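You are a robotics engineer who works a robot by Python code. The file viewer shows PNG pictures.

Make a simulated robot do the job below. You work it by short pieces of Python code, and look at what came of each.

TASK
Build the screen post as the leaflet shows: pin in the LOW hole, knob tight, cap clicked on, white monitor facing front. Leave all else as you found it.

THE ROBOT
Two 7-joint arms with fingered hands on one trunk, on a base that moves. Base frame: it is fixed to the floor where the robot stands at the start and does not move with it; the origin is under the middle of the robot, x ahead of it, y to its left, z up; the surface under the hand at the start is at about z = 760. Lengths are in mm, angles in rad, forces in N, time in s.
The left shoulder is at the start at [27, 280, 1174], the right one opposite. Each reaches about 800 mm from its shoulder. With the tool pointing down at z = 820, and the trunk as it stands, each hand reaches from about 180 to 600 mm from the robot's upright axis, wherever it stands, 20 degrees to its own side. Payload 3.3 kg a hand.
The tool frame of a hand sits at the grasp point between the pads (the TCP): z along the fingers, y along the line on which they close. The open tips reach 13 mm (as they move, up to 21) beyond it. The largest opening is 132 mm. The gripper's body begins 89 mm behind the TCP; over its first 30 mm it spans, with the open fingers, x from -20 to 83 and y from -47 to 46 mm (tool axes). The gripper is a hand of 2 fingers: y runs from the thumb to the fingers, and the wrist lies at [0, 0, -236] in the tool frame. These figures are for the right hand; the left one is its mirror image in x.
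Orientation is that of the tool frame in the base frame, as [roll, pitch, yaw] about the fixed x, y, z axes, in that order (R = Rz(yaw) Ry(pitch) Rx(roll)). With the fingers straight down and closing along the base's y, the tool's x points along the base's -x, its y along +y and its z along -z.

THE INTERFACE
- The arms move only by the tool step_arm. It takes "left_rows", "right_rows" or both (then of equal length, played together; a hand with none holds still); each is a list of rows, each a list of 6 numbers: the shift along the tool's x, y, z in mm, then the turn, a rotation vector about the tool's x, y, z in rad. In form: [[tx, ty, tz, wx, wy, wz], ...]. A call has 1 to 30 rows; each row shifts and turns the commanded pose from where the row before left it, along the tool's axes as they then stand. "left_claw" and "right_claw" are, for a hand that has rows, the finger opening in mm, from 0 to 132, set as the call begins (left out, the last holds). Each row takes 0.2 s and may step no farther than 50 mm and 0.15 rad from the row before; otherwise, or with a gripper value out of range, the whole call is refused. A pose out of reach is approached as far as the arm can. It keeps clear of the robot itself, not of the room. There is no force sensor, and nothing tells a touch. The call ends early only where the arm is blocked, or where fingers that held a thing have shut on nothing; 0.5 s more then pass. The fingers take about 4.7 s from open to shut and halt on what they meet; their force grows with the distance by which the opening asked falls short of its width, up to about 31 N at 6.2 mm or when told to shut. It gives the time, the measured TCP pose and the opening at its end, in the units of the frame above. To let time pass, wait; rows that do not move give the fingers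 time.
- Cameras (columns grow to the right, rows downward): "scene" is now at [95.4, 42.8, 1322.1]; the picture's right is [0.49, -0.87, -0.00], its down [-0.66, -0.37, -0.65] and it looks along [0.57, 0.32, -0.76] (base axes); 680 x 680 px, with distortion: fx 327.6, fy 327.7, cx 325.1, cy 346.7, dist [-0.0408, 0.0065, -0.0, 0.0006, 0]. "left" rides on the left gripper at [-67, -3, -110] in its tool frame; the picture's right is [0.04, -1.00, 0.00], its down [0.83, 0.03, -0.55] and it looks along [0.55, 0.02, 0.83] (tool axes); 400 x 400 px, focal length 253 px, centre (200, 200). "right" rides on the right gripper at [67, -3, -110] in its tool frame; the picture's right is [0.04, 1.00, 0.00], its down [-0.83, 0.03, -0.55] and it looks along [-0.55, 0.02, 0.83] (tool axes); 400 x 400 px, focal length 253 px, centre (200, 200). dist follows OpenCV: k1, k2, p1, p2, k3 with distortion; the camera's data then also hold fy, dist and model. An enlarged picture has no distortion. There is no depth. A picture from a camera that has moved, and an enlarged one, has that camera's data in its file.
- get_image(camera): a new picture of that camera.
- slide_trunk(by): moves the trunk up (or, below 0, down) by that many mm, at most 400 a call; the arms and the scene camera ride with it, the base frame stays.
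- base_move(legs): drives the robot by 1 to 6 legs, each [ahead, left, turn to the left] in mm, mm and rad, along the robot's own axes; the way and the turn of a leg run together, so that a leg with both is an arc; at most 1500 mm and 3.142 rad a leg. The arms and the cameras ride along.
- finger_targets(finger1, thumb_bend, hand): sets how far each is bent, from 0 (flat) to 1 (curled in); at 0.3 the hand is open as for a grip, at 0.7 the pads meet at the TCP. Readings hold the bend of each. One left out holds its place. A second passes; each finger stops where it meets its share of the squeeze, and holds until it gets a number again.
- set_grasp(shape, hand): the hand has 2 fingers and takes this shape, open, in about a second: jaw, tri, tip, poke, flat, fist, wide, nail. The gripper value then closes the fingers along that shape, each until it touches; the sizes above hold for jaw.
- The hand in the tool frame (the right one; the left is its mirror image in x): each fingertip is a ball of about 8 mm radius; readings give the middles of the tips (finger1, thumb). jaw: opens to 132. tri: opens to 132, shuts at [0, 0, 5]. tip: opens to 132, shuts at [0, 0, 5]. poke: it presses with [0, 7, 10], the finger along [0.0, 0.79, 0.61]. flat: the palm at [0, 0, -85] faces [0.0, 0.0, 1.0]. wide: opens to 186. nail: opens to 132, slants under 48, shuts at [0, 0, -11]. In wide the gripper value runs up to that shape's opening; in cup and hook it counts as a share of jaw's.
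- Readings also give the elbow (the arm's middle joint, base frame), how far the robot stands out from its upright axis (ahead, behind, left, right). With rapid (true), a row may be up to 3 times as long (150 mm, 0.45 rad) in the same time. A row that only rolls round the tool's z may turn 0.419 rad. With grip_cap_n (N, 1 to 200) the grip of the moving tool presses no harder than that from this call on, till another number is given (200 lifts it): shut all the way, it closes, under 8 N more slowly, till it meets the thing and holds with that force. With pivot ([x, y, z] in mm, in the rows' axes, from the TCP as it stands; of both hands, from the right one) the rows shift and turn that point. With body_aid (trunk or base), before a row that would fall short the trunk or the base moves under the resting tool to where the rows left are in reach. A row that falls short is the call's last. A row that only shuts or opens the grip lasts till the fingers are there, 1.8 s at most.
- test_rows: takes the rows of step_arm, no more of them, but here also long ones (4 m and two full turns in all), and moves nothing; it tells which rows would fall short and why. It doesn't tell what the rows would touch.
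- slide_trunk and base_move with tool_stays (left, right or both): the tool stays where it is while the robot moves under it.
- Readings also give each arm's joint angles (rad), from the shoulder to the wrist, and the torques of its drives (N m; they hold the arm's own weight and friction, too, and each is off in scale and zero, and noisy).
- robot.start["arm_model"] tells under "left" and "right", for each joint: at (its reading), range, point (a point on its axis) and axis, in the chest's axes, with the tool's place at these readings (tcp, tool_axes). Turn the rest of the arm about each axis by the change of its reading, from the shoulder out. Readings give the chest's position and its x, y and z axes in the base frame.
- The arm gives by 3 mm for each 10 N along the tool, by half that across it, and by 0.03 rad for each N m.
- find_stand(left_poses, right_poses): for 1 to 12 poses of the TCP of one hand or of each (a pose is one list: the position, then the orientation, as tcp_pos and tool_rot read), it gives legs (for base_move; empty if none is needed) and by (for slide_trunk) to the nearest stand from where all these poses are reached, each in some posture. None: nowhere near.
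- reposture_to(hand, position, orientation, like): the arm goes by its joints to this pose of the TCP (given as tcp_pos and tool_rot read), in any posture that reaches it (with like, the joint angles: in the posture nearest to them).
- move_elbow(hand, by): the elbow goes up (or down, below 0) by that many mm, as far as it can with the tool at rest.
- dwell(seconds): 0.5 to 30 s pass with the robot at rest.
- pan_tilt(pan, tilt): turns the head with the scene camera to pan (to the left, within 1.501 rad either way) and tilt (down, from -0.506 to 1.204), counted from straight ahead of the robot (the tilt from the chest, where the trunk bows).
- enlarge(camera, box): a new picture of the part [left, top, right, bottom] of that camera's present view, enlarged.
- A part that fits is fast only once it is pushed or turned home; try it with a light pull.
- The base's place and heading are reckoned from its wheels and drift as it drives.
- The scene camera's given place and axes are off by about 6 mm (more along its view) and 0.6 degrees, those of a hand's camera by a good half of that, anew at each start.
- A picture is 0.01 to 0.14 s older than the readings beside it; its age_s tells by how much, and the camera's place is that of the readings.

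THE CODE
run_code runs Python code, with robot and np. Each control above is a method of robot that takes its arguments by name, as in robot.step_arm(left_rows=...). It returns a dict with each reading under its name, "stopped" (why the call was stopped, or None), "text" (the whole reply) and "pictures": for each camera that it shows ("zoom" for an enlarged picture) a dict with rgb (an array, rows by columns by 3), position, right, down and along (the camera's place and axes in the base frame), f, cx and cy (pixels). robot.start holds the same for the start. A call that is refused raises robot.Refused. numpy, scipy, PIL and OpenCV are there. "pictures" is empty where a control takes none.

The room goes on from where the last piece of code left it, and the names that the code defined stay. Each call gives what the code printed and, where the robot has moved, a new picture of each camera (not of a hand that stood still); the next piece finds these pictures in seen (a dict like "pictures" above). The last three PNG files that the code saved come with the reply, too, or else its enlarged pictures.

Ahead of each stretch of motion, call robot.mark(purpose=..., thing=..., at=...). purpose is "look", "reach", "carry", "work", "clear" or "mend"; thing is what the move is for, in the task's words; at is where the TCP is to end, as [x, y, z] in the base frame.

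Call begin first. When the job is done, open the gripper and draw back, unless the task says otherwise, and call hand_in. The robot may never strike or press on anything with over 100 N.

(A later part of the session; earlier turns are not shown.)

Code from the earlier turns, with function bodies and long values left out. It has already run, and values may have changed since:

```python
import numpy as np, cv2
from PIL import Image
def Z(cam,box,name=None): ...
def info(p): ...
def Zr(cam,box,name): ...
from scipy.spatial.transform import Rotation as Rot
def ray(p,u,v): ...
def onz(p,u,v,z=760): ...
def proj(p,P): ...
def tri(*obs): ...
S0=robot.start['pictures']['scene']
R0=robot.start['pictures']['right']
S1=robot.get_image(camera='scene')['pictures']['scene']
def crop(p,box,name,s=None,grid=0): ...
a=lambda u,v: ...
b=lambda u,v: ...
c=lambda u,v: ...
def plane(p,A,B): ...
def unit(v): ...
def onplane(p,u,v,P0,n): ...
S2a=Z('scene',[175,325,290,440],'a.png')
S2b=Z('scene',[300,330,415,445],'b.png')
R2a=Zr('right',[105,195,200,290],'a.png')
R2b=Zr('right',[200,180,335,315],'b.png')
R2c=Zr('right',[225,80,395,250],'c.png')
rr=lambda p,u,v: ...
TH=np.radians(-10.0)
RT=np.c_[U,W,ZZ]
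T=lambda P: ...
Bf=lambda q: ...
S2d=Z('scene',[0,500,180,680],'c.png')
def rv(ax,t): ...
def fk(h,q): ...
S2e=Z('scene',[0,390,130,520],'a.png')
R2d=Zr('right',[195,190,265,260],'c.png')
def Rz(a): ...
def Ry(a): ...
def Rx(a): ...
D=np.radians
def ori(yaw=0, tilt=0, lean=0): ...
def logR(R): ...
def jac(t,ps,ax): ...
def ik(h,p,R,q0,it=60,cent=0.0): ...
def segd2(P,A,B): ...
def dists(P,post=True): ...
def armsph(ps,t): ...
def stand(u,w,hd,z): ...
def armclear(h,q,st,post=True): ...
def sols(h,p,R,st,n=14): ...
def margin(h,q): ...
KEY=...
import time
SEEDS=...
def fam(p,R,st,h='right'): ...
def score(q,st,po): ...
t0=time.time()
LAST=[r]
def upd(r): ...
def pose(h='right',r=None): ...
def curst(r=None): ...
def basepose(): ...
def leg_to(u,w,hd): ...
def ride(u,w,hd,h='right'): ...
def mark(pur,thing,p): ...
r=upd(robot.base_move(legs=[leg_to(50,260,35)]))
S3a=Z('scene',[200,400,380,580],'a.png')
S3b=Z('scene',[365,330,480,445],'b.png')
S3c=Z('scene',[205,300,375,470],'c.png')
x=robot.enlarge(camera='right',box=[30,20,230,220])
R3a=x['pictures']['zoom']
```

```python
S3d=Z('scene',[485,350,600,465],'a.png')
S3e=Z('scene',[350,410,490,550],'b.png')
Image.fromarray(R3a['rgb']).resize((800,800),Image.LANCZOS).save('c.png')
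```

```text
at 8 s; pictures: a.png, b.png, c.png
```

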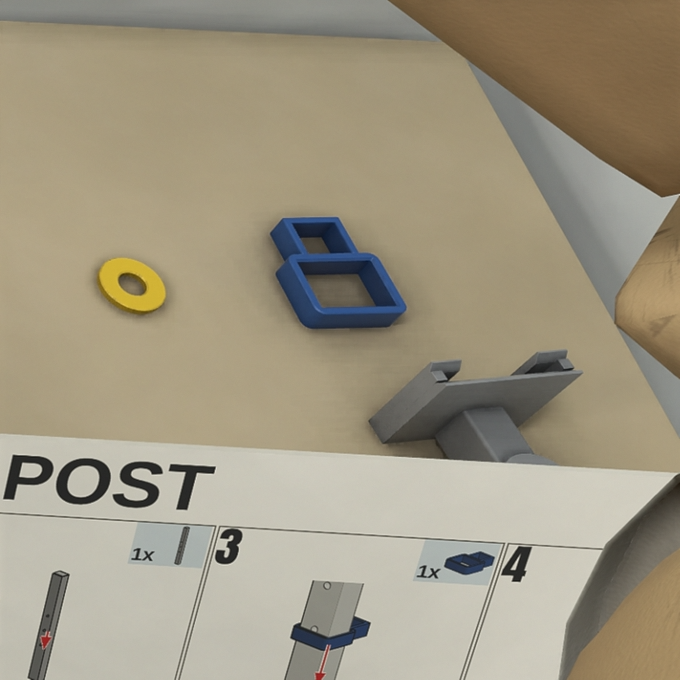

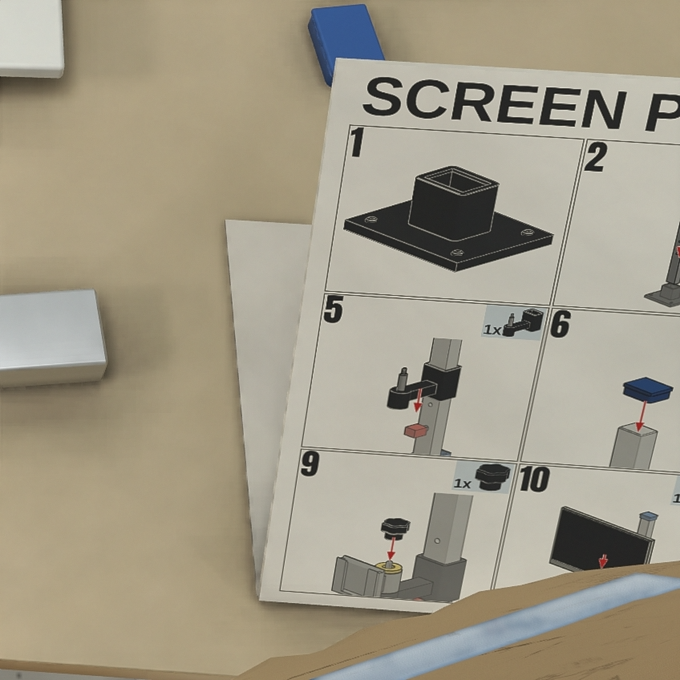

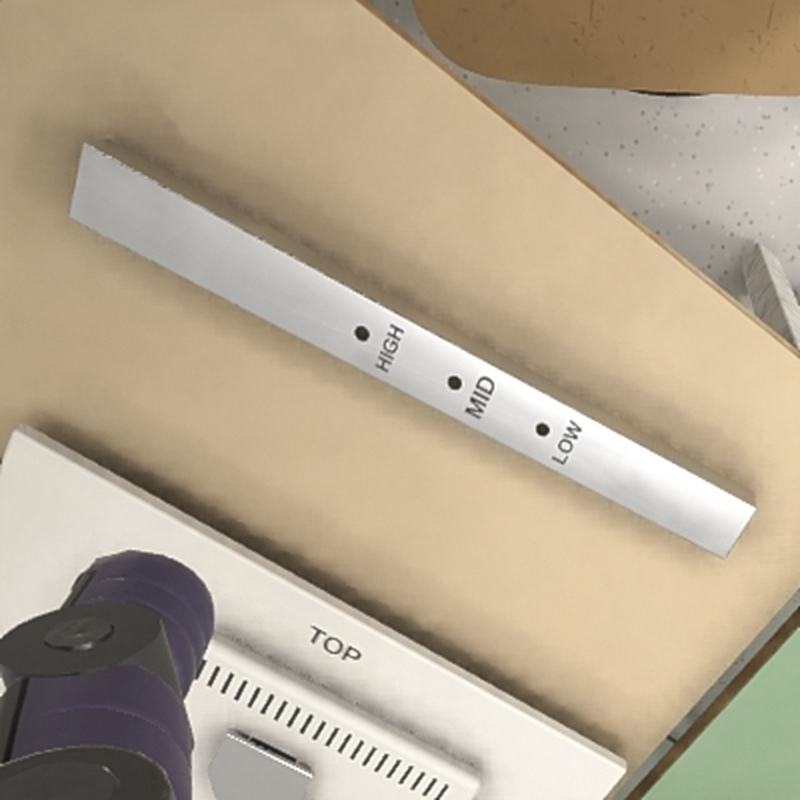

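```python
from scipy.optimize import least_squares
OBS=[] # (name, pic, cam, standidx, u, v, sigma)
def add(p,cam,si,d,sg=1.2,f=None):
    for k,uv in d.items():
        if f: uv=f(*uv)
        OBS.append((k,p,cam,si,uv[0],uv[1],sg))
flip=lambda u,v:(399.5-(u-.5)/2,399.5-(v-.5)/2)
half=lambda u,v:((u+.5)/2,(v+.5)/2)
flip=lambda u,v:(400-(u+.5)/2,400-(v+.5)/2)
add(S2a,'scene',0,dict(bFL=(392,394),bFR=(576,338),bBL=(361,281),bBR=(539,229),stud=(127,319),capBL=(340,495),capBR=(404,465),sFL=(411,300),sFR=(514,268),sBL=(393,239),sBR=(496,211),aFL=(89,232),aFR=(196,219),aBR=(192,163),aBL=(91,179)),1.5)
add(S3b,'scene',1,dict(bFL=(354,398),bFR=(549,408),bBL=(333,274),bBR=(520,284),stud=(158,243),capBL=(296,479),capBR=(363,473),sFL=(414,318),sFR=(525,324),sBL=(402,251),sBR=(511,256),aFL=(114,148),aFR=(214,162),aBR=(217,107),aBL=(121,94),lTL=(327,541)),1.5)
add(R2a,'right',0,dict(bFL=(399,559),bFR=(681,603),bBL=(421,398),bBR=(686,438),stud=(126,289),sFL=(493,447),sFR=(653,467),sBL=(502,355),sBR=(659,375),aFL=(122,182),aFR=(255,210),aBR=(283,140),aBL=(156,110),lTL=(7,553)),1.2,flip)
add(R2c,'right',0,dict(pBN=(27,408),pBF=(62,347),pTF=(772,394),pTN=(763,459),LOW=(283,393),MID=(382,400),HIGH=(483,407)),.7,flip)
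add(S2d,'scene',0,dict(pBN=(34,354),pBF=(41,283),LOW=(295,188),MID=(392,140),HIGH=(484,93),pBN0=(72,359)))
add(S3a,'scene',1,dict(pBN=(41,362),pBF=(50,303),pTF=(636,262),pTN=(645,318),LOW=(249,317),MID=(332,311),HIGH=(413,305),pBN0=(53,376),pTN0=(642,332),mNR=(612,90)))
add(R3a,'right',1,dict(pBN=(756,510),pBF=(725,558),pTF=(68,215),pTN=(85,145),LOW=(542,429),MID=(455,382),HIGH=(362,333),mNR=(14,428),mNL=(626,768)),.7,half)
add(R2c,'right',0,dict(pTN0=(767,478),pBN0=(52,430)),1.5,flip)
add(R2d,'right',0,dict(mNR=(461,583),lTL=(750,407)),1.5,flip)
add(R2b,'right',0,dict(mFR=(754,259),plNL=(231,359),plNR=(347,373),plFL=(294,287),plFR=(355,294)),1,flip)
add(S3c,'scene',1,dict(mFR=(618,211),mFL=(113,197),plNL=(302,334),plNR=(384,337),plFL=(328,275),plFR=(373,277)))
add(S2e,'scene',0,dict(mFL=(105,144)),2)
add(S0,'scene',0,dict(LOW=(322,407),MID=(384,437),HIGH=(449,468),pBN=(168,357),pBF=(202,329),pTF=(664,548),pTN=(641,587),mNR=(738,413),mNL=(307,200),mFL=(482,85),lBL=(653,795)),.6,lambda u,v:(180+(u+.5)/3,200+(v+.5)/3))
add(R0,'right',0,dict(pTN=(464,396),pTF=(453,453),pTN0=(456,365),mNR=(416,610),lBL=(369,167)),.7,lambda u,v:(100+(u+.5)/3,100+(v+.5)/3))
add(S1,'scene',0,dict(HIGH=(123,699),MID=(8,748),lBL=(588,739)),.6,lambda u,v:((u+.5)/3,250+(v+.5)/3))
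add(S3e,'scene',1,dict(lBL=(258,601),lTL=(336,58)))
add(S2b,'scene',0,dict(wash=(104,209),cBL=(222,102),cBR=(270,85),hR=(450,157),hL=(338,210),lTR=(466,209)),1.5)
add(S1,'scene',0,dict(lTR=(405.5,253.5)),.7)
add(S3d,'scene',1,dict(wash=(132,284),cBL=(283,218),cBR=(339,217),hR=(583,372),hL=(447,383)),1.5)
ZPRI={'pBN0':(760,2),'pTN0':(760,2),'lBL':(762,2)}
CAL={'scene':np.zeros(6),'right':np.zeros(6),'left':np.zeros(6)};ODO={}
def camT(p,cam,odo=None,cal=None):
    c=(CAL[cam] if cal is None else cal)
    R=RT.T@np.c_[p['right'],p['down'],p['along']];o=RT.T@np.array(p['position'],float)
    o=o+R@c[:3];n=np.linalg.norm(c[3:])
    if n>0:R=R@rv(c[3:]/n,n)
    if odo is not None:
        Q=Rz(odo[2]);o=Q@o+[odo[0],odo[1],0];R=Q@R
    return o,R
def nrm(p,u,v):
    if 'dist' in p:
        K=np.array([[p['f'],0,p['cx']],[0,p.get('fy',p['f']),p['cy']],[0,0,1]])
        return cv2.undistortPoints(np.array([[[u,v]]],float),K,np.array(p['dist'],float))[0,0]
    return np.array([(u-p['cx'])/p['f'],(v-p['cy'])/p['f']])
LM={}
def bundle(ref,verbose=True):
    names=sorted({o[0] for o in OBS});names=[n for n in names if sum(o[0]==n for o in OBS)>1]
    ob=[o for o in OBS if o[0] in names];sts=sorted({o[3] for o in ob}-{ref})
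    for n in names:
        if n not in LM:
            o=[o for o in ob if o[0]==n][-1];LM[n]=T(onz(o[1],o[4],o[5],800))
    xy=np.array([nrm(o[1],o[4],o[5]) for o in ob]);sg=np.array([np.hypot(o[6]/o[1]['f'],0.0008) for o in ob]);li=np.array([names.index(o[0]) for o in ob])
    keys=[];ci=[];pics=[]
    for o in ob:
        k=(o[2],tuple(o[1]['position']),tuple(o[1]['along']))
        if k not in keys:keys.append(k);pics.append(o)
        ci.append(keys.index(k))
    ci=np.array(ci);ns=len(sts)
    def res(x):
        cal={'scene':x[:6],'right':x[6:12],'left':x[12:18]};od={s:x[18+3*i:21+3*i] for i,s in enumerate(sts)};X=x[18+3*ns:].reshape(-1,3)
        cs=[camT(o[1],o[2],od.get(o[3]),cal[o[2]]) for o in pics];O=np.array([c[0] for c in cs]);Rr=np.array([c[1] for c in cs])
        c=np.einsum('ni,nij->nj',X[li]-O[ci],Rr[ci]);e=(c[:,:2]/c[:,2:]-xy)/sg[:,None]
        pr=[x[:6]/[4,4,7,.007,.007,.007],x[6:12]/[2.2,2.2,3.5,.004,.004,.004],x[12:18]/[2.2,2.2,3.5,.004,.004,.004]]+[od[s]/[8,8,.015] for s in sts]
        pr.append([(X[names.index(n),2]-z)/s for n,(z,s) in ZPRI.items() if n in names])
        return np.r_[e.ravel(),np.concatenate(pr)]
    x0=np.r_[CAL['scene'],CAL['right'],CAL['left'],np.zeros(3*ns),np.concatenate([LM[n] for n in names])]
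    sc=np.r_[[1,1,1,.001,.001,.001]*3,[1,1,.001]*ns,np.ones(3*len(names))]
    s=least_squares(res,x0,x_scale=sc,loss='soft_l1',f_scale=2,max_nfev=40);x=s.x
    CAL.update(scene=x[:6],right=x[6:12],left=x[12:18]);ODO.clear();ODO.update({s_:x[18+3*i:21+3*i] for i,s_ in enumerate(sts)})
    for i,n in enumerate(names):LM[n]=x[18+3*ns:].reshape(-1,3)[i]
    e=s.fun[:2*len(ob)].reshape(-1,2);print('rms',np.sqrt((e**2).mean()),{k:np.r_[v[:3],v[3:]*1000].round(1) for k,v in CAL.items()},ODO)
    for o,ee in zip(ob,e):
        if np.abs(ee).max()>3:print(' outlier',o[0],o[2],o[3],ee)
    if verbose:
        for n in names:print(n,LM[n].round(1),end='; ')
bundle(1)
def RAY(p,cam,u,v,si=None):
    o,R=camT(p,cam,ODO.get(si));return o,unit(R@np.r_[nrm(p,u,v),1])
def OZ(p,cam,u,v,z=760,si=None):
    o,d=RAY(p,cam,u,v,si);return (o+d*(z-o[2])/d[2]).round(1)
print('\nleaf base back',OZ(S3e,'scene',225,220),'edge',OZ(S3a,'scene',0,511),OZ(S3a,'scene',679,557),OZ(R3a,'right',182,0),OZ(R3a,'right',400,179))
```

```text
rms 1.7045588189611025 {'scene': array([-0.8,  3.4, 15.2,  6.9, -6.2, -7.5]), 'right': array([-5.2,  0.3, -2.8, -3.8,  2.6,  2.9]), 'left': array([ 0.,  0., -0.,  0.,  0., -0.])} {0: array([2.933, 3.382, 0.012])}
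 outlier lTR scene 0 [  6.888 -24.977]
HIGH [430.1 345.  782.1]; LOW [413.4 453.4 782.5]; MID [421.7 399.2 782.2]; aBL [865.3 144.9 825.5]; aBR [858.   93.5 826.6]; aFL [830.2 150.  820.8]; aFR [821.   97.3 823.5]; bBL [793.4  25.  769.7]; bBR [793.7 -74.5 771.7]; bFL [714.5  23.1 768.7]; bFR [715.8 -76.3 769.9]; cBL [ 776.6 -320.7  776.1]; cBR [ 780.2 -352.2  775.4]; capBL [662.2  58.6 770.4]; capBR [667.7  25.1 771.6]; hL [ 648.8 -333.   822.3]; hR [ 663.5 -405.4  818.5]; lBL [335.2 114.9 761.7]; lTL [ 489.3  116.9 1016.5]; lTR [ 459.9 -278.1 1073.3]; mFL [833.2 645.6 795.1]; mFR [847.7 226.8 801.6]; mNL [571.9 630.8 797.5]; mNR [595.5 214.1 793.4]; pBF [412.4 590.1 779.6]; pBN [374.8 584.1 780.8]; pBN0 [372.2 579.5 759.2]; pTF [471.2 196.  783. ]; pTN [435.5 190.4 780.4]; pTN0 [432.9 189.4 760.2]; plFL [741.3 447.  829.5]; plFR [740.8 412.4 831.9]; plNL [686.8 457.6 827.9]; plNR [690.8 397.6 826.8]; sBL [777.    1.5 815. ]; sBR [775.6 -53.2 818.2]; sFL [737.    0.1 811. ]; sFR [735.4 -54.  815.5]; stud [749.7 133.6 842.8]; wash [ 736.1 -234.   761.8]; 
leaf base back [526.5 118.7 760. ] edge [292.6 588.4 760. ] [302.5 168.4 760. ] [297.7 268.7 760. ] [293.7 550.1 760. ]
at 8 s; pictures: none, as the robot has not moved
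```

```python
LM['lTR']=np.array([487,-305,1020.])
bundle(1,False);bundle(1)
print('\nleaf base back',OZ(S3e,'scene',225,220),'edge',OZ(S3a,'scene',0,511),OZ(S3a,'scene',679,557),OZ(R3a,'right',182,0),OZ(R3a,'right',400,179))
```

```text
rms 0.4667892281163316 {'scene': array([-0.5,  2.4, 13.8,  7.3, -6.8, -7.1]), 'right': array([-5.4,  1. , -3.8, -4.6,  3.2,  3.1]), 'left': array([-0., -0., -0.,  0., -0.,  0.])} {0: array([2.502, 3.271, 0.011])}
rms 0.46678905518017855 {'scene': array([-0.5,  2.4, 13.8,  7.3, -6.8, -7.1]), 'right': array([-5.4,  1. , -3.8, -4.6,  3.2,  3.1]), 'left': array([ 0., -0., -0., -0., -0., -0.])} {0: array([2.502, 3.271, 0.011])}
HIGH [430.5 345.4 783.1]; LOW [413.7 453.9 783.6]; MID [422.  399.6 783.3]; aBL [866.6 144.9 826.1]; aBR [859.3  93.4 827.2]; aFL [831.3 150.  821.4]; aFR [822.3  97.2 824. ]; bBL [794.6  24.8 770. ]; bBR [795.  -74.8 771.8]; bFL [715.6  22.9 769. ]; bFR [717.  -76.6 769.9]; cBL [ 778.2 -321.8  775.6]; cBR [ 781.8 -353.4  774.8]; capBL [663.2  58.5 770.8]; capBR [668.7  25.  771.9]; hL [ 650.1 -334.1  822. ]; hR [ 664.8 -406.8  817.9]; lBL [335.6 114.9 761.8]; lTL [ 489.8  116.8 1017.2]; lTR [ 496.5 -303.9 1017.9]; mFL [834.3 646.3 796.1]; mFR [848.8 227.  802.4]; mNL [572.4 631.3 798.7]; mNR [596.3 214.3 794. ]; pBF [412.8 590.7 780.8]; pBN [375.1 584.6 782. ]; pBN0 [372.8 580.6 759.5]; pTF [471.8 196.2 783.5]; pTN [436.  190.6 780.8]; pTN0 [433.5 189.6 760.4]; plFL [742.1 447.4 830.7]; plFR [741.6 412.7 833. ]; plNL [687.5 458.1 829.1]; plNR [691.6 398.  827.9]; sBL [778.2   1.3 815.4]; sBR [776.8 -53.5 818.5]; sFL [738.2  -0.1 811.3]; sFR [736.5 -54.3 815.7]; stud [750.7 133.6 843.5]; wash [ 737.5 -234.7  761.5]; 
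leaf base back [527.4 118.6 760. ] edge [293.  589.4 760. ] [302.9 168.5 760. ] [298.2 268.9 760. ] [294.2 550.9 760. ]
at 8 s; pictures: none, as the robot has not moved
```

```python
from scipy.ndimage import uniform_filter1d
def expR(w):
    n=np.linalg.norm(w);return np.eye(3) if n<1e-12 else rv(w/n,n)
def make_path(start,wps,vmax=40,wmax=0.13,blend=1.5,ease=True):
    pts=[start]+[(np.array(p,float),R) for p,R in wps];Ps=[];Qs=[];K=20
    for (p0,R0_),(p1,R1_) in zip(pts,pts[1:]):
        w=logR(R0_.T@R1_);n=max(2,int(np.ceil(K*max(np.linalg.norm(p1-p0)/vmax,np.linalg.norm(w)/wmax))))
        for s in np.arange(n)/n:Ps.append(p0+(p1-p0)*s);Qs.append(R0_@expR(w*s))
    Ps.append(pts[-1][0]);Qs.append(pts[-1][1]);Ps=np.array(Ps);Qs=np.array(Qs)
    if ease:
        m=int(K*blend);pad=lambda A:np.concatenate([np.repeat(A[:1],m,0),A,np.repeat(A[-1:],m,0)])
        Ps=uniform_filter1d(pad(Ps),2*m+1,axis=0,mode='nearest');Qs=uniform_filter1d(pad(Qs),2*m+1,axis=0,mode='nearest')
    n=int(np.ceil((len(Ps)-1)/K));out=[]
    for i in np.round(np.linspace(0,len(Ps)-1,n+1)[1:]).astype(int):
        u_,s_,v_=np.linalg.svd(Qs[i]);out.append((Ps[i],u_@v_))
    return out
def rows_of(start,path):
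    rows=[];p0,R0_=start
    for p1,R1_ in path:
        rows.append([float(x) for x in np.r_[R0_.T@(p1-p0),logR(R0_.T@R1_)]]);p0,R0_=p1,R1_
    return rows
HASPOST=[False]
def predict(path,h='right',every=3):
    st=curst();C,CR=st;q=np.array(LAST[0][h+'_joint angles'])
    for i,(p,R) in enumerate(path):
        q,ok=ik(h,CR.T@(p-C),CR.T@R,q)
        if i%every==every-1 or i==len(path)-1 or not ok:
            c_,e_=armclear(h,q,st,HASPOST[0]);print(i+1,ok,p.round(),q.round(2),c_,e_.round())
CMD={'right':None,'left':None}
def cur(h='right'): return CMD[h] if CMD[h] is not None else pose(h)
def status(h='right'):
    r=LAST[0];p,R=pose(h);q=np.array(r[h+'_joint angles'])
    print('t',r['time'],'tcp',p.round(1),'z',R[:,2].round(3),'y',R[:,1].round(3),'grip',r[h+'_gripper_width'],'tips',r[h+'_fingertips'])
    if CMD[h] is not None:print(' err',(p-CMD[h][0]).round(1),(logR(R@CMD[h][1].T)*1000).round())
    print(' q',q.round(2),armclear(h,q,curst(),HASPOST[0])[0],'elbow',T(r[h+'_elbow']),'chest',curst()[0].round(1),'\n tq',r[h+'_joint torques'])
def check(wps,h='right',**k):
    s=cur(h);path=make_path(s,wps,**k);rows=rows_of(s,path);print(len(rows),'rows');predict(path,h)
    if len(rows)>30: rows=rows_of(s,path[::-1][::2][::-1])
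    print(robot.test_rows(**{h+'_rows':rows[:30]})['text'])
def go(wps,h='right',claw=None,cap=None,quiet=False,extra={},**k):
    s=cur(h);path=make_path(s,wps,**k);rows=rows_of(s,path);kw=dict(extra)
    if claw is not None:kw[h+'_claw']=claw
    if cap is not None:kw['grip_cap_n']=cap
    nch=int(np.ceil(len(rows)/30));m=int(np.ceil(len(rows)/nch))
    for i in range(0,len(rows),m):
        r=upd(robot.step_arm(**{h+'_rows':rows[i:i+m]},**kw));CMD[h]=path[min(i+m,len(rows))-1]
        if r['stopped'] or 'short' in r['text']:
            print(r['text']);status(h);CMD[h]=None;return r
    if not quiet:status(h)
    return r
def trunk(by,**k):
    r=upd(robot.slide_trunk(by=by,**k));CMD['right']=CMD['left']=None;return r
Rpp=ori(98.8,30)
mark('reach','post',(426,365,870))
trunk(-50);status()
check([((426,365,870),Rpp)])
```

```text
t 9.5 tcp [ 271.1  445.6 1204.4] z [ 0.    -0.002 -1.   ] y [-0.584  0.811 -0.002] grip 132.0 tips [[-0.6, 74.1, 5.8], [-0.1, -73.8, 4.9]]
 q [ 1.93 -0.22 -1.58  1.62 -1.46  0.34  1.86] {'leaf': 402, 'wall': 510, 'table': 555} elbow [ 390.2  274.7 1520.8] chest [  53.3  270.  1423.3] 
 tq [9.96, 1.76, 4.96, -0.88, -0.12, -0.1, 0.04]
13 rows
3 True [ 293.  434. 1156.] [ 1.82 -0.12 -1.68  1.78 -1.36  0.14  1.76] {'leaf': 395, 'wall': 480, 'table': 504} [ 420.  263. 1491.]
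6 True [ 341.  409. 1054.] [ 1.6   0.11 -1.93  1.95 -1.1  -0.31  1.3 ] {'leaf': 306, 'wall': 427, 'table': 397} [ 472.  215. 1421.]
9 True [387. 385. 953.] [ 1.34  0.39 -2.15  1.82 -0.55 -0.49  0.38] {'leaf': 196, 'wall': 399, 'table': 289} [ 501.  133. 1347.]
12 True [423. 366. 876.] [ 1.16  0.46 -2.29  1.49 -0.11 -0.23 -0.2 ] {'leaf': 99, 'wall': 409, 'table': 204} [ 491.  100. 1299.]
13 True [426. 365. 870.] [ 1.15  0.46 -2.3   1.46 -0.09 -0.2  -0.23] {'leaf': 92, 'wall': 410, 'table': 198} [ 489.   99. 1296.]
every row is in reach
right fingertips at the last pose, as now bent (base frame): [[408.0, 288.0, 867.0], [556.0, 285.0, 867.0]]
at 10 s; pictures: scene, right, left
```

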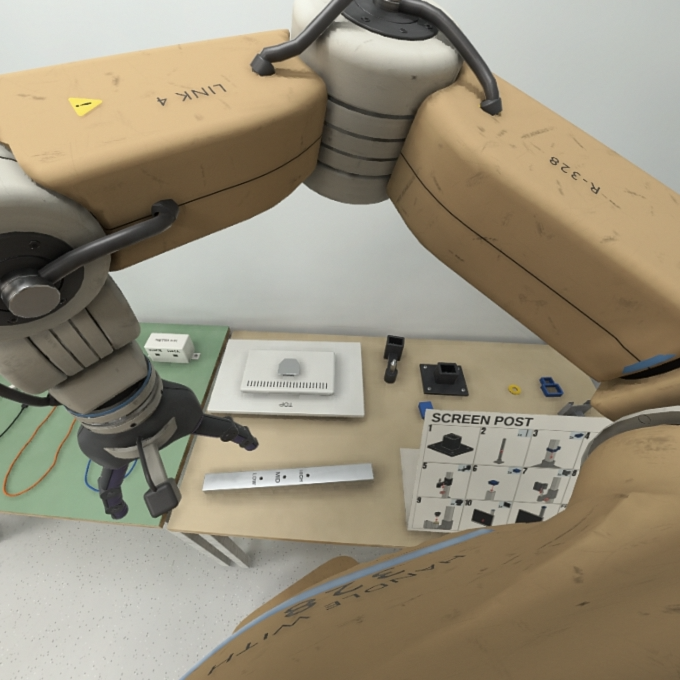

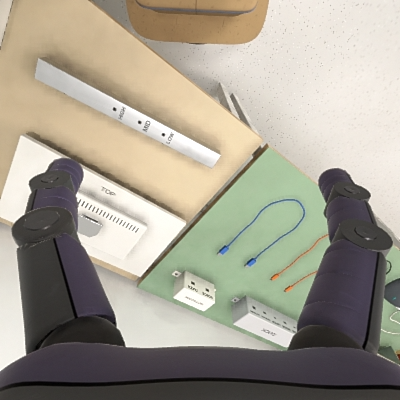

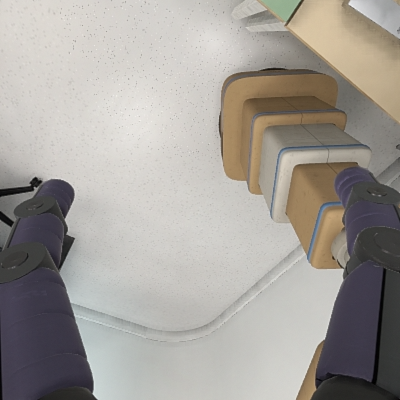

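```python
go([((426,365,870),Rpp)],claw=66)
```

```text
t 12.6 tcp [426.8 363.4 870.4] z [-0.073  0.492 -0.867] y [-0.988 -0.152 -0.003] grip 66.2 tips [[0.0, 41.9, 4.8], [0.0, -42.4, 5.0]]
 err [ 0.8 -1.6  0.4] [-2. -3. -1.]
 q [ 1.09  0.51 -2.19  1.48 -0.15 -0.23 -0.31] {'leaf': 88, 'wall': 409, 'table': 201} elbow [ 489.3   83.4 1286.8] chest [  55.9  268.4 1425.1] 
 tq [10.35, 0.79, 4.32, 2.08, 0.67, 0.01, 0.11]
at 13 s; pictures: scene, right
```

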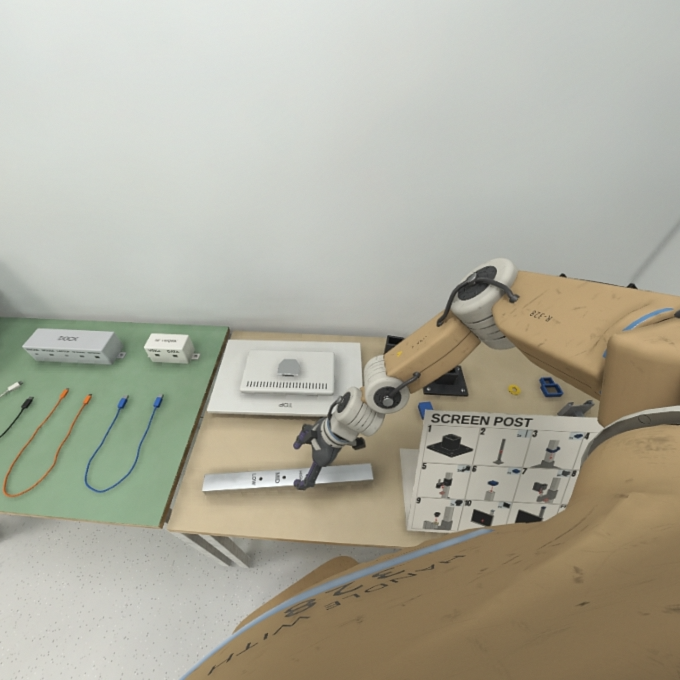

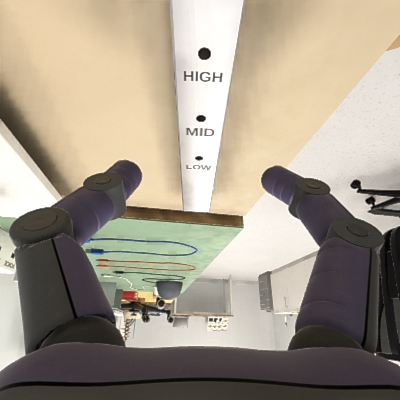

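```python
def ZR(box,name=None,cam='right',flip_=False):
    p=Z(cam,box)
    if name: Image.fromarray(p['rgb'][::-1,::-1] if flip_ else p['rgb']).resize((800,800),Image.LANCZOS).save(name)
    p['rd']=LAST[0];return p
R4=seen['right'];RD4=LAST[0]
R4a=ZR([100,30,300,230],'a.png')
R4b=ZR([0,100,150,250],'b.png')
S4a=Z('scene',[275,385,390,500],'c.png')
for n in ('HIGH','MID','LOW','pBN','pBF'):
    o,Rc=camT(R4a,'right');c_=(LM[n]-o)@Rc;print(n,2*(c_[:2]/c_[2]*R4a['f']+[R4a['cx'],R4a['cy']]))
```

```text
HIGH [439.211  77.096]
MID [420.94  343.368]
LOW [408.768 506.626]
pBN [442.402 721.805]
pBF [339.648 715.67 ]
at 13 s; pictures: a.png, b.png, c.png
```

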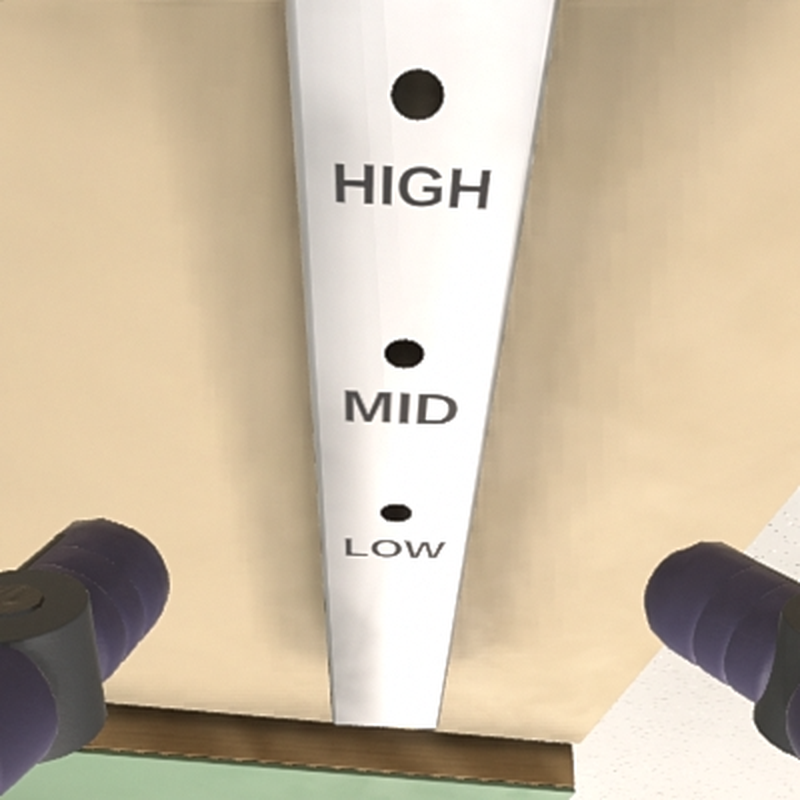

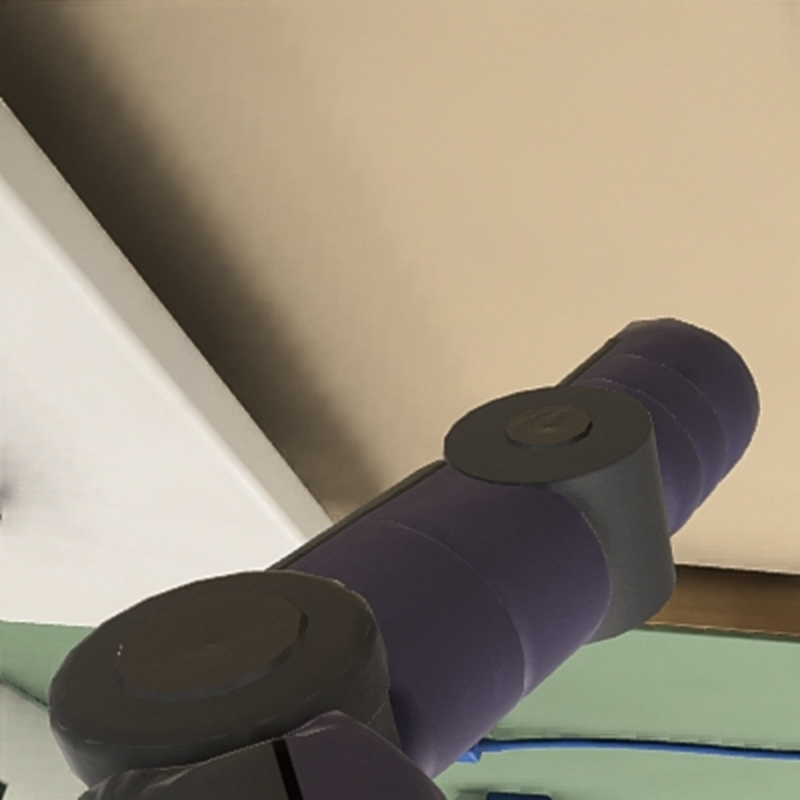

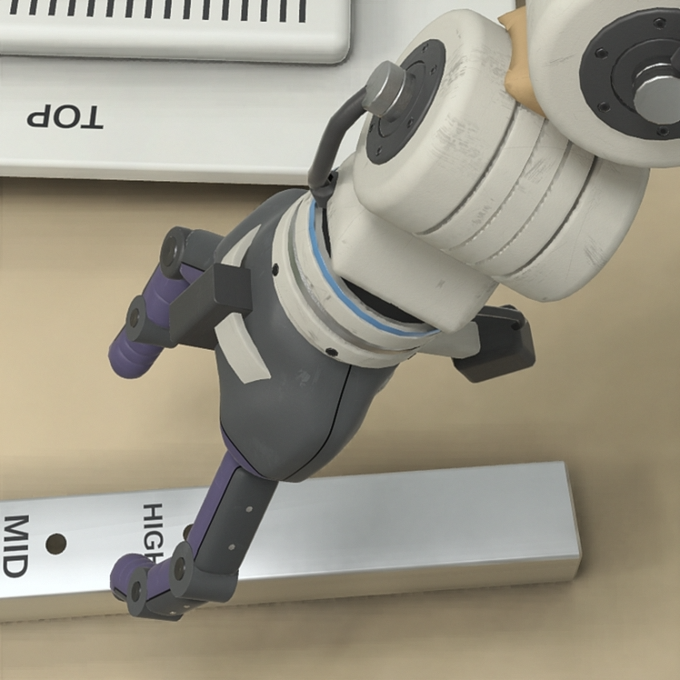

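```python
FIX={}
def tips(r=None,h='right'):
    r=r or LAST[0];p,R=pose(h,r);return [p+R@np.array(t) for t in r[h+'_fingertips']]
def bundle(ref,verbose=True):
    names=sorted({o[0] for o in OBS});names=[n for n in names if sum(o[0]==n for o in OBS)>1 or n in FIX]
    ob=[o for o in OBS if o[0] in names];sts=sorted({o[3] for o in ob}-{ref})
    for n in names:
        if n not in LM:
            if n in FIX:LM[n]=FIX[n][0].copy()
            else:
                oo=[o for o in ob if o[0]==n];LM[n]=T(tri(*[(o[1],o[4],o[5]) for o in oo])[0])
    xy=np.array([nrm(o[1],o[4],o[5]) for o in ob]);sg=np.array([np.hypot(o[6]/o[1]['f'],0.001) for o in ob]);li=np.array([names.index(o[0]) for o in ob])
    keys=[];ci=[];pics=[]
    for o in ob:
        k=(o[2],tuple(o[1]['position']),tuple(o[1]['along']))
        if k not in keys:keys.append(k);pics.append(o)
        ci.append(keys.index(k))
    ci=np.array(ci);ns=len(sts);idx={n:i for i,n in enumerate(names)}
    def res(x):
        cal={'scene':x[:6],'right':x[6:12],'left':x[12:18]};od={s:x[18+3*i:21+3*i] for i,s in enumerate(sts)};X=x[18+3*ns:].reshape(-1,3)
        cs=[camT(o[1],o[2],od.get(o[3]),cal[o[2]]) for o in pics];O=np.array([c[0] for c in cs]);Rr=np.array([c[1] for c in cs])
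        c=np.einsum('ni,nij->nj',X[li]-O[ci],Rr[ci]);e=(c[:,:2]/c[:,2:]-xy)/sg[:,None]
        pr=[x[:6]/[4,4,8,.007,.007,.007],x[6:12]/[2.2,2.2,4,.004,.004,.004],x[12:18]/[2.2,2.2,4,.004,.004,.004]]+[od[s]/[10,10,.02] for s in sts]
        pr.append([(X[idx[n],2]-z)/s for n,(z,s) in ZPRI.items() if n in idx])
        for n,(P,s_,sig) in FIX.items():
            if s_ in od:P=Rz(od[s_][2])@P+[od[s_][0],od[s_][1],0]
            pr.append((X[idx[n]]-P)/sig)
        return np.r_[e.ravel(),np.concatenate(pr)]
    x0=np.r_[CAL['scene'],CAL['right'],CAL['left'],np.zeros(3*ns),np.concatenate([LM[n] for n in names])]
    sc=np.r_[[1,1,1,.001,.001,.001]*3,[1,1,.001]*ns,np.ones(3*len(names))]
    s=least_squares(res,x0,x_scale=sc,max_nfev=25,ftol=1e-5);x=s.x
    CAL.update(scene=x[:6],right=x[6:12],left=x[12:18]);ODO.clear();ODO.update({s_:x[18+3*i:21+3*i] for i,s_ in enumerate(sts)})
    for i,n in enumerate(names):LM[n]=x[18+3*ns:].reshape(-1,3)[i]
    e=s.fun[:2*len(ob)].reshape(-1,2);print('rms',np.sqrt((e**2).mean()),{k:np.r_[v[:3],v[3:]*1000].round(1) for k,v in CAL.items()},ODO)
    for o,ee in zip(ob,e):
        if np.abs(ee).max()>2.5:print(' outlier',o[0],o[2],o[3],ee)
    if verbose:
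        for n in (names if verbose is True else verbose):print(n,LM[n].round(1),end='; ')
        print()
tf,tt=tips()
FIX['f4']=(tf,1,.5);FIX['t4']=(tt,1,.5)
add(R4a,'right',1,dict(HIGH=(417,94),MID=(404,353),LOW=(396,513),pBF=(333,724),pBN=(437,729),t4=(108,582),f4=(705,603)),1,half)
add(S4a,'scene',1,dict(MID=(56,544),pTF=(567,461),pTN=(581,556),pTN0=(577,578)))
add(S4a,'scene',1,dict(t4=(128,359),f4=(130,573)),2)
bundle(1)
```

```text
rms 0.5237985375639953 {'scene': array([-1. , -0.7, 10.3,  7.3, -9.5, -9.6]), 'right': array([-2.8,  4.4, -7.5, -3.8,  3.4,  0.1]), 'left': array([-0., -0., -0.,  0.,  0., -0.])} {0: array([3.096, 2.515, 0.011])}
HIGH [430.9 347.5 786. ]; LOW [413.6 456.1 787. ]; MID [422.2 401.8 786.6]; aBL [869.  148.  828.9]; aBR [861.8  96.5 830. ]; aFL [833.8 153.1 824. ]; aFR [824.6 100.2 826.8]; bBL [797.3  27.4 772.6]; bBR [798.  -72.5 774.3]; bFL [718.   25.3 771.5]; bFR [719.8 -74.6 772.5]; cBL [ 782.1 -320.   778. ]; cBR [ 785.8 -351.8  777.2]; capBL [665.2  60.9 773.5]; capBR [670.8  27.2 774.7]; f4 [385.8 359.7 865.9]; hL [ 653.6 -332.9  824.5]; hR [ 668.7 -405.7  820.3]; lBL [337.1 116.4 763.2]; lTL [ 490.3  118.9 1021.8]; lTR [ 498.4 -302.5 1022.6]; mFL [834.6 650.6 799.2]; mFR [851.  230.3 804.8]; mNL [571.6 634.3 802.3]; mNR [596.5 216.7 798.2]; pBF [411.5 591.9 786.4]; pBN [373.8 585.7 787.4]; pBN0 [372.7 584.3 760.4]; pTF [472.2 197.8 788.1]; pTN [436.1 192.1 785.4]; pTN0 [434.9 191.2 762.7]; plFL [743.1 451.  833.2]; plFR [742.7 416.2 835.7]; plNL [688.3 461.5 831.7]; plNR [692.5 401.2 830.7]; sBL [780.8   3.8 818.1]; sBR [779.6 -51.2 821.3]; sFL [740.7   2.2 814. ]; sFR [739.2 -52.1 818.4]; stud [752.6 136.4 846.6]; t4 [468.1 372.5 866. ]; wash [ 740.9 -232.9  764. ];
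at 13 s; pictures: none, as the robot has not moved
```

```python
p=Z('scene',[290,410,345,465],'a.png');print(info(p))
tp,tR=pose()
def PJ(p,cam,P,si=None):
    o,Rc=camT(p,cam,ODO.get(si));c_=(np.array(P,float)-o)@Rc
    if 'dist' in p:
        K=np.array([[p['f'],0,p['cx']],[0,p.get('fy',p['f']),p['cy']],[0,0,1]])
        return cv2.projectPoints(c_[None,None],np.zeros(3),np.zeros(3),K,np.array(p['dist'],float))[0][0,0]
    return c_[:2]/c_[2]*p['f']+[p['cx'],p['cy']]
for x in [(0,0,0),(-22,0,-85),(-22,0,-120),(-40,0,-120),(-40,0,-85),(-55,0,-120),(0,0,-138),(0,-46,-85)]:print(x,PJ(p,'scene',tp+tR@x).round())
crop(S0,(150,150,300,320),'b.png')
```

```text
{'position': array([ 192. ,  251.3, 1573.7]), 'right': array([-0.103, -0.995,  0.002]), 'down': array([-0.749,  0.076, -0.658]), 'along': array([ 0.654, -0.069, -0.753]), 'f': 4003.4, 'cx': 433.6, 'cy': -774.2, 'age_s': 0.043}
(0, 0, 0) [103. 655.]
(-22, 0, -85) [216. 438.]
(-22, 0, -120) [320. 346.]
(-40, 0, -120) [217. 326.]
(-40, 0, -85) [115. 420.]
(-55, 0, -120) [130. 309.]
(0, 0, -138) [500. 321.]
(0, -46, -85) [321. 203.]
b.png scale 5 origin 150 150
at 13 s; pictures: a.png, b.png
```

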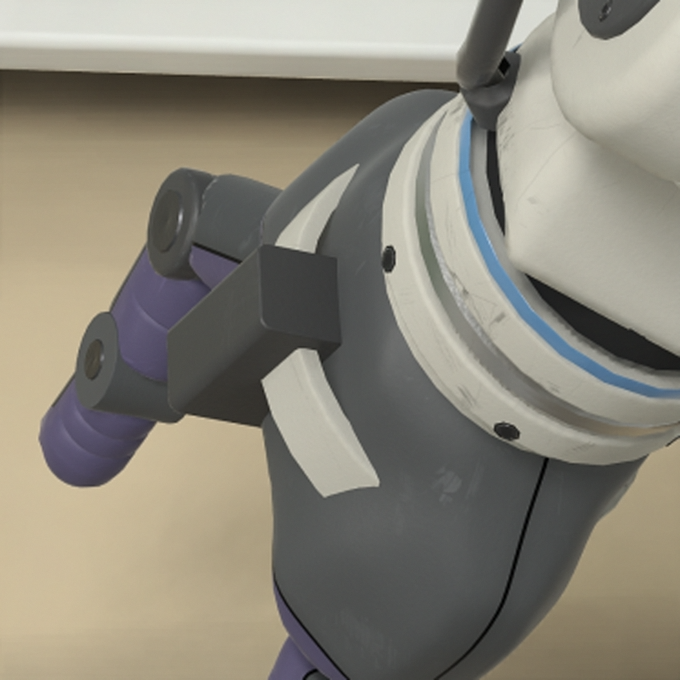

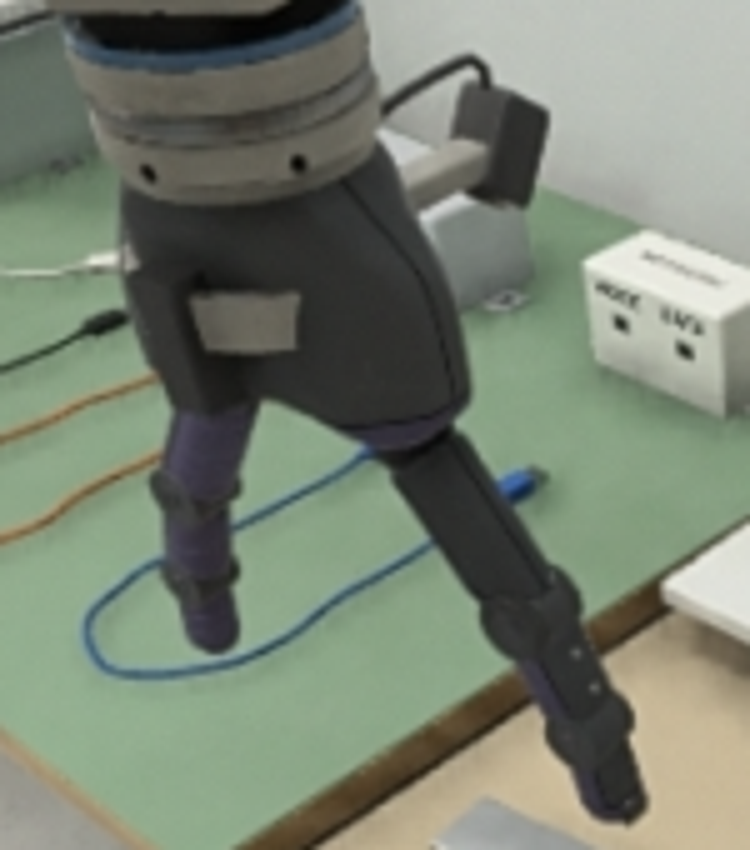

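```python
mark('reach','post',(425,382,778.5))
go([((424.8,382.5,778.5),Rpp)],vmax=25,blend=1)
def grip(claw,h='right',cap=None,n=1):
    kw={h+'_rows':[[0,0,0,0,0,0]]*n,h+'_claw':claw}
    if cap is not None:kw['grip_cap_n']=cap
    r=upd(robot.step_arm(**kw));status(h);return r
R5a=ZR([100,60,300,260],'a.png')
```

```text
t 15.0 tcp [422.4 382.  779.4] z [-0.075  0.493 -0.867] y [-0.988 -0.153 -0.001] grip 66.2 tips [[0.0, 41.9, 4.8], [0.0, -42.4, 5.0]]
 err [-2.4 -0.5  0.9] [-1. -2. -0.]
 q [ 0.81  0.27 -2.11  0.9  -0.08  0.01 -0.41] {'leaf': 60, 'wall': 465, 'table': 108} elbow [ 424.5  119.2 1215.9] chest [  55.3  268.6 1423.2] 
 tq [9.74, -0.71, 3.27, 1.1, 0.52, 0.24, 0.07]
at 15 s; pictures: scene, right, a.png
```

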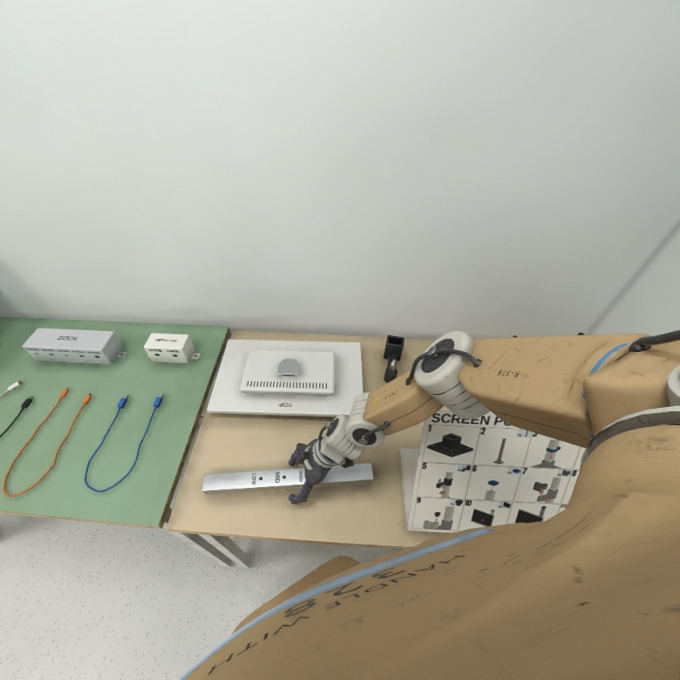

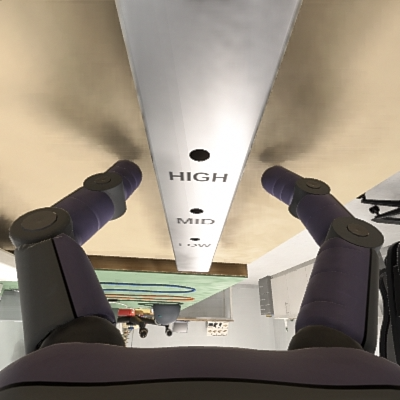

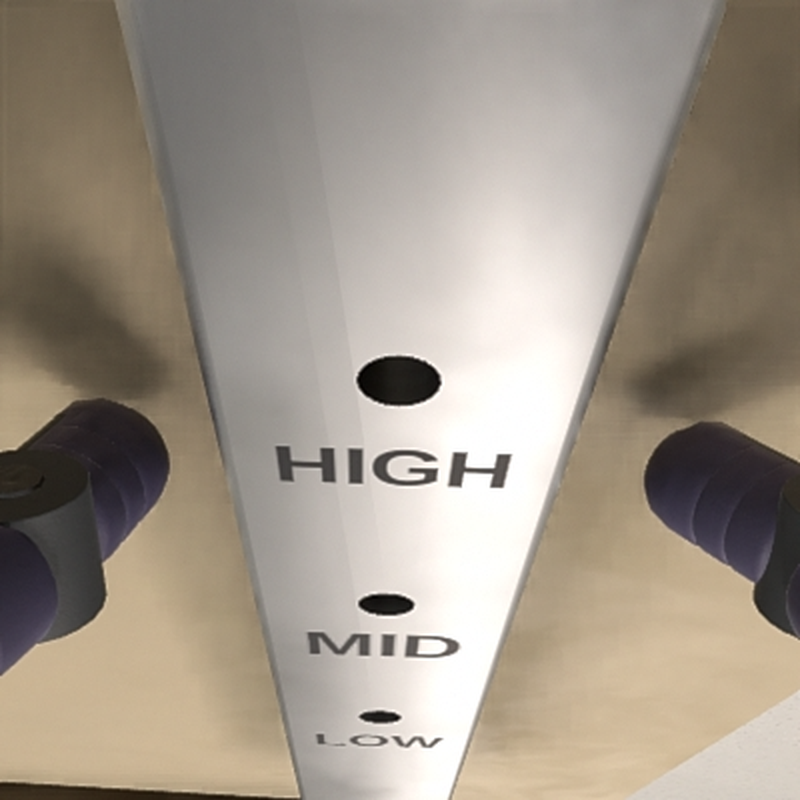

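```python
add(R5a,'right',1,dict(HIGH=(398,381),MID=(386,604),LOW=(380,717)),1,half)
bundle(1,['HIGH','MID','LOW','pBN','pBF','pTN','pTF','pBN0','pTN0','mNR','mNL','sFL','sFR','sBL','sBR'])
print(tips())
if 8<LM['MID'][2]-tips()[0][2]<17:
    grip(0,n=1)
```

```text
rms 0.5321997288103527 {'scene': array([-0.9, -0.4, 10.5,  7.8, -9.7, -9.7]), 'right': array([-2.6,  4.3, -7.3, -4.2,  2.9, -0.5]), 'left': array([0., 0., 0., 0., 0., 0.])} {0: array([3.302, 2.864, 0.011])}
HIGH [431.1 347.4 786.5]; MID [422.4 401.6 787. ]; LOW [413.8 455.9 787.4]; pBN [374.  585.4 787.5]; pBF [411.7 591.6 786.5]; pTN [436.3 192.2 785.6]; pTF [472.4 197.9 788.3]; pBN0 [373.  584.2 760.3]; pTN0 [435.1 191.3 762.8]; mNR [596.7 216.8 798.4]; mNL [571.4 634.1 802.9]; sFL [740.7   2.4 814.4]; sFR [739.3 -51.9 818.9]; sBL [780.9   4.  818.5]; sBR [779.7 -51.  821.8]; 
[array([380.625, 377.909, 775.181]), array([463.918, 390.899, 775.124])]
t 16.8 tcp [424.4 380.9 779.5] z [-0.077  0.492 -0.867] y [-0.988 -0.153  0.001] grip 35.0 tips [[0.1, 23.3, 5.3], [-0.5, -25.9, 4.2]]
 err [-0.4 -1.6  1. ] [-3.  1. -0.]
 q [ 0.81  0.27 -2.11  0.88 -0.08  0.02 -0.41] {'leaf': 60, 'wall': 464, 'table': 108} elbow [ 421.7  124.9 1212.6] chest [  55.7  268.8 1423.2] 
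 tq [10.04, -0.19, 3.45, 2.03, 0.69, 0.3, 0.05]
at 17 s; pictures: scene, right
```

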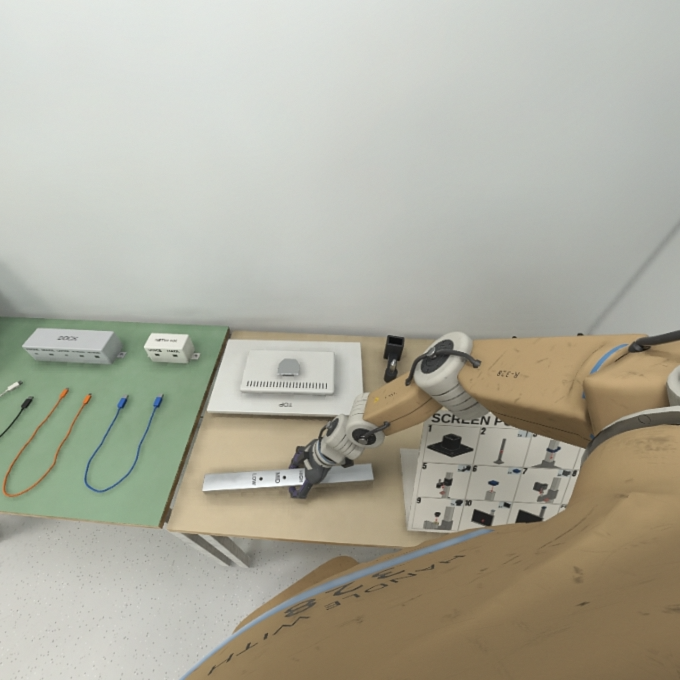

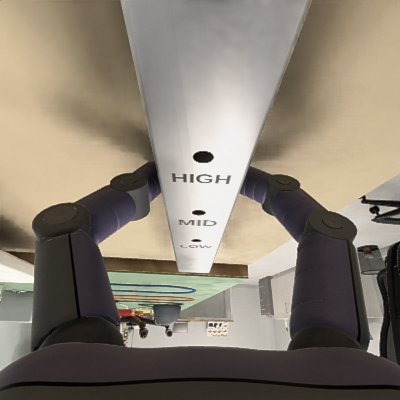

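```python
p0,R0_=pose()
postT=np.array([R0_.T@(np.array(x)-p0) for x in [(393,588.5,774),(454,195,774)]]);print(postT)
Rin=ori(181.2,-60)
def slerp(A,B,s): return A@expR(logR(A.T@B)*s)
wps=[((430,385,880),Rpp),((560,300,1060),slerp(Rpp,Rin,.45)),((700,130,1130),slerp(Rpp,Rin,.85)),((752,-22,1110),Rin)]
check(wps)
for i,(p_,R_) in enumerate(make_path(cur(),wps)):
    if i%2==0:
        P=p_+np.linspace(postT[0],postT[1],9)@R_.T
        print(i,P[0].round(),P[-1].round(),{k:int(v.min()-22) for k,v in dists(P,False).items()})
print(pose('left')[0])
```

```text
[[-179.381   -0.634  109.285]
 [ 165.987   -0.902  -88.918]]
23 rows
3 True [428. 383. 838.] [ 0.98  0.4  -2.09  1.24 -0.18 -0.14 -0.36] {'leaf': 90, 'wall': 433, 'table': 165} [ 467.  104. 1256.]
6 True [465. 362. 929.] [ 1.3   0.51 -2.11  1.61 -0.51 -0.3  -0.31] {'leaf': 150, 'wall': 391, 'table': 266} [ 509.   96. 1337.]
9 True [ 521.  325. 1006.] [ 1.59  0.49 -2.16  1.78 -0.86 -0.33 -0.31] {'leaf': 183, 'wall': 380, 'table': 348} [ 519.  109. 1413.]
12 True [ 579.  276. 1068.] [ 1.8   0.5  -2.25  1.9  -1.08 -0.38 -0.43] {'leaf': 201, 'wall': 382, 'table': 404} [ 517.  106. 1466.]
15 True [ 646.  195. 1103.] [ 1.91  0.63 -2.42  2.01 -1.13 -0.6  -0.72] {'leaf': 186, 'wall': 366, 'table': 420} [ 519.   62. 1486.]
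18 True [ 706.  106. 1125.] [ 1.94  1.03 -2.49  2.05 -0.93 -0.96 -1.43] {'leaf': 181, 'wall': 331, 'table': 418} [ 505.  -52. 1463.]
21 True [ 743.    3. 1113.] [ 1.82  1.56 -2.54  1.94  0.09 -0.88 -2.78] {'leaf': 165, 'wall': 307, 'table': 390} [ 423. -173. 1405.]
23 True [ 752.  -22. 1110.] [ 1.76  1.6  -2.54  1.87  0.23 -0.79 -2.91] {'leaf': 158, 'wall': 300, 'table': 382} [ 413. -181. 1402.]
every row is in reach
right fingertips at the last pose, as now bent (base frame): [[736.0, -178.0, 1109.0], [743.0, -129.0, 1110.0]]
0 [394. 590. 780.] [455. 197. 779.] {'leaf': 64, 'wall': 488, 'table': -2}
2 [396. 591. 832.] [459. 198. 832.] {'leaf': 65, 'wall': 484, 'table': 50}
4 [403. 577. 880.] [490. 190. 912.] {'leaf': 58, 'wall': 452, 'table': 98}
6 [418. 541. 897.] [547. 177. 997.] {'leaf': 70, 'wall': 396, 'table': 115}
8 [442. 495. 911.] [ 597.  171. 1082.] {'leaf': 120, 'wall': 345, 'table': 129}
10 [477. 439. 922.] [ 641.  166. 1162.] {'leaf': 165, 'wall': 302, 'table': 140}
12 [525. 361. 920.] [ 679.  148. 1219.] {'leaf': 170, 'wall': 264, 'table': 138}
14 [585. 273. 918.] [ 711.  124. 1265.] {'leaf': 161, 'wall': 232, 'table': 135}
16 [650. 184. 921.] [ 734.   98. 1300.] {'leaf': 160, 'wall': 208, 'table': 138}
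18 [702.  92. 914.] [ 748.   51. 1307.] {'leaf': 197, 'wall': 195, 'table': 132}
20 [742.  10. 903.] [ 755.   -1. 1301.] {'leaf': 236, 'wall': 187, 'table': 121}
22 [757. -21. 900.] [ 758.  -21. 1298.] {'leaf': 251, 'wall': 185, 'table': 118}
[ 133.572  752.426 1273.1  ]
at 17 s; pictures: scene
```

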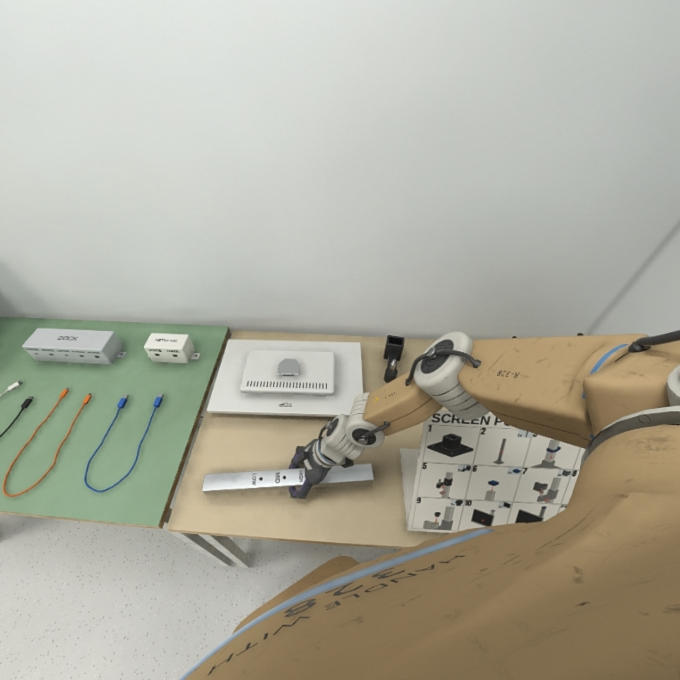

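```python
s=cur();print(robot.test_rows(right_rows=rows_of(s,make_path(s,wps+[((752,-22,970),Rin)])))['text'])
mark('carry','post',(752,-22,1110))
go(wps[:1],vmax=30,blend=1)
```

```text
every row is in reach
right fingertips at the last pose, as now bent (base frame): [[736.0, -177.0, 969.0], [743.0, -129.0, 970.0]]
t 18.9 tcp [429.8 384.1 881.8] z [-0.077  0.492 -0.867] y [-0.988 -0.153  0.001] grip 35.2 tips [[0.1, 23.3, 5.3], [-0.5, -25.9, 4.2]]
 err [-0.2 -0.9  1.8] [-3.  1. -0.]
 q [ 1.09  0.5  -2.09  1.47 -0.24 -0.23 -0.31] {'leaf': 111, 'wall': 411, 'table': 211} elbow [ 486.    87.5 1289.3] chest [  56.1  269.9 1424.2] 
 tq [12.91, -0.35, 6.01, 2.45, 1.18, 0.23, 0.08]
at 19 s; pictures: scene, right
```

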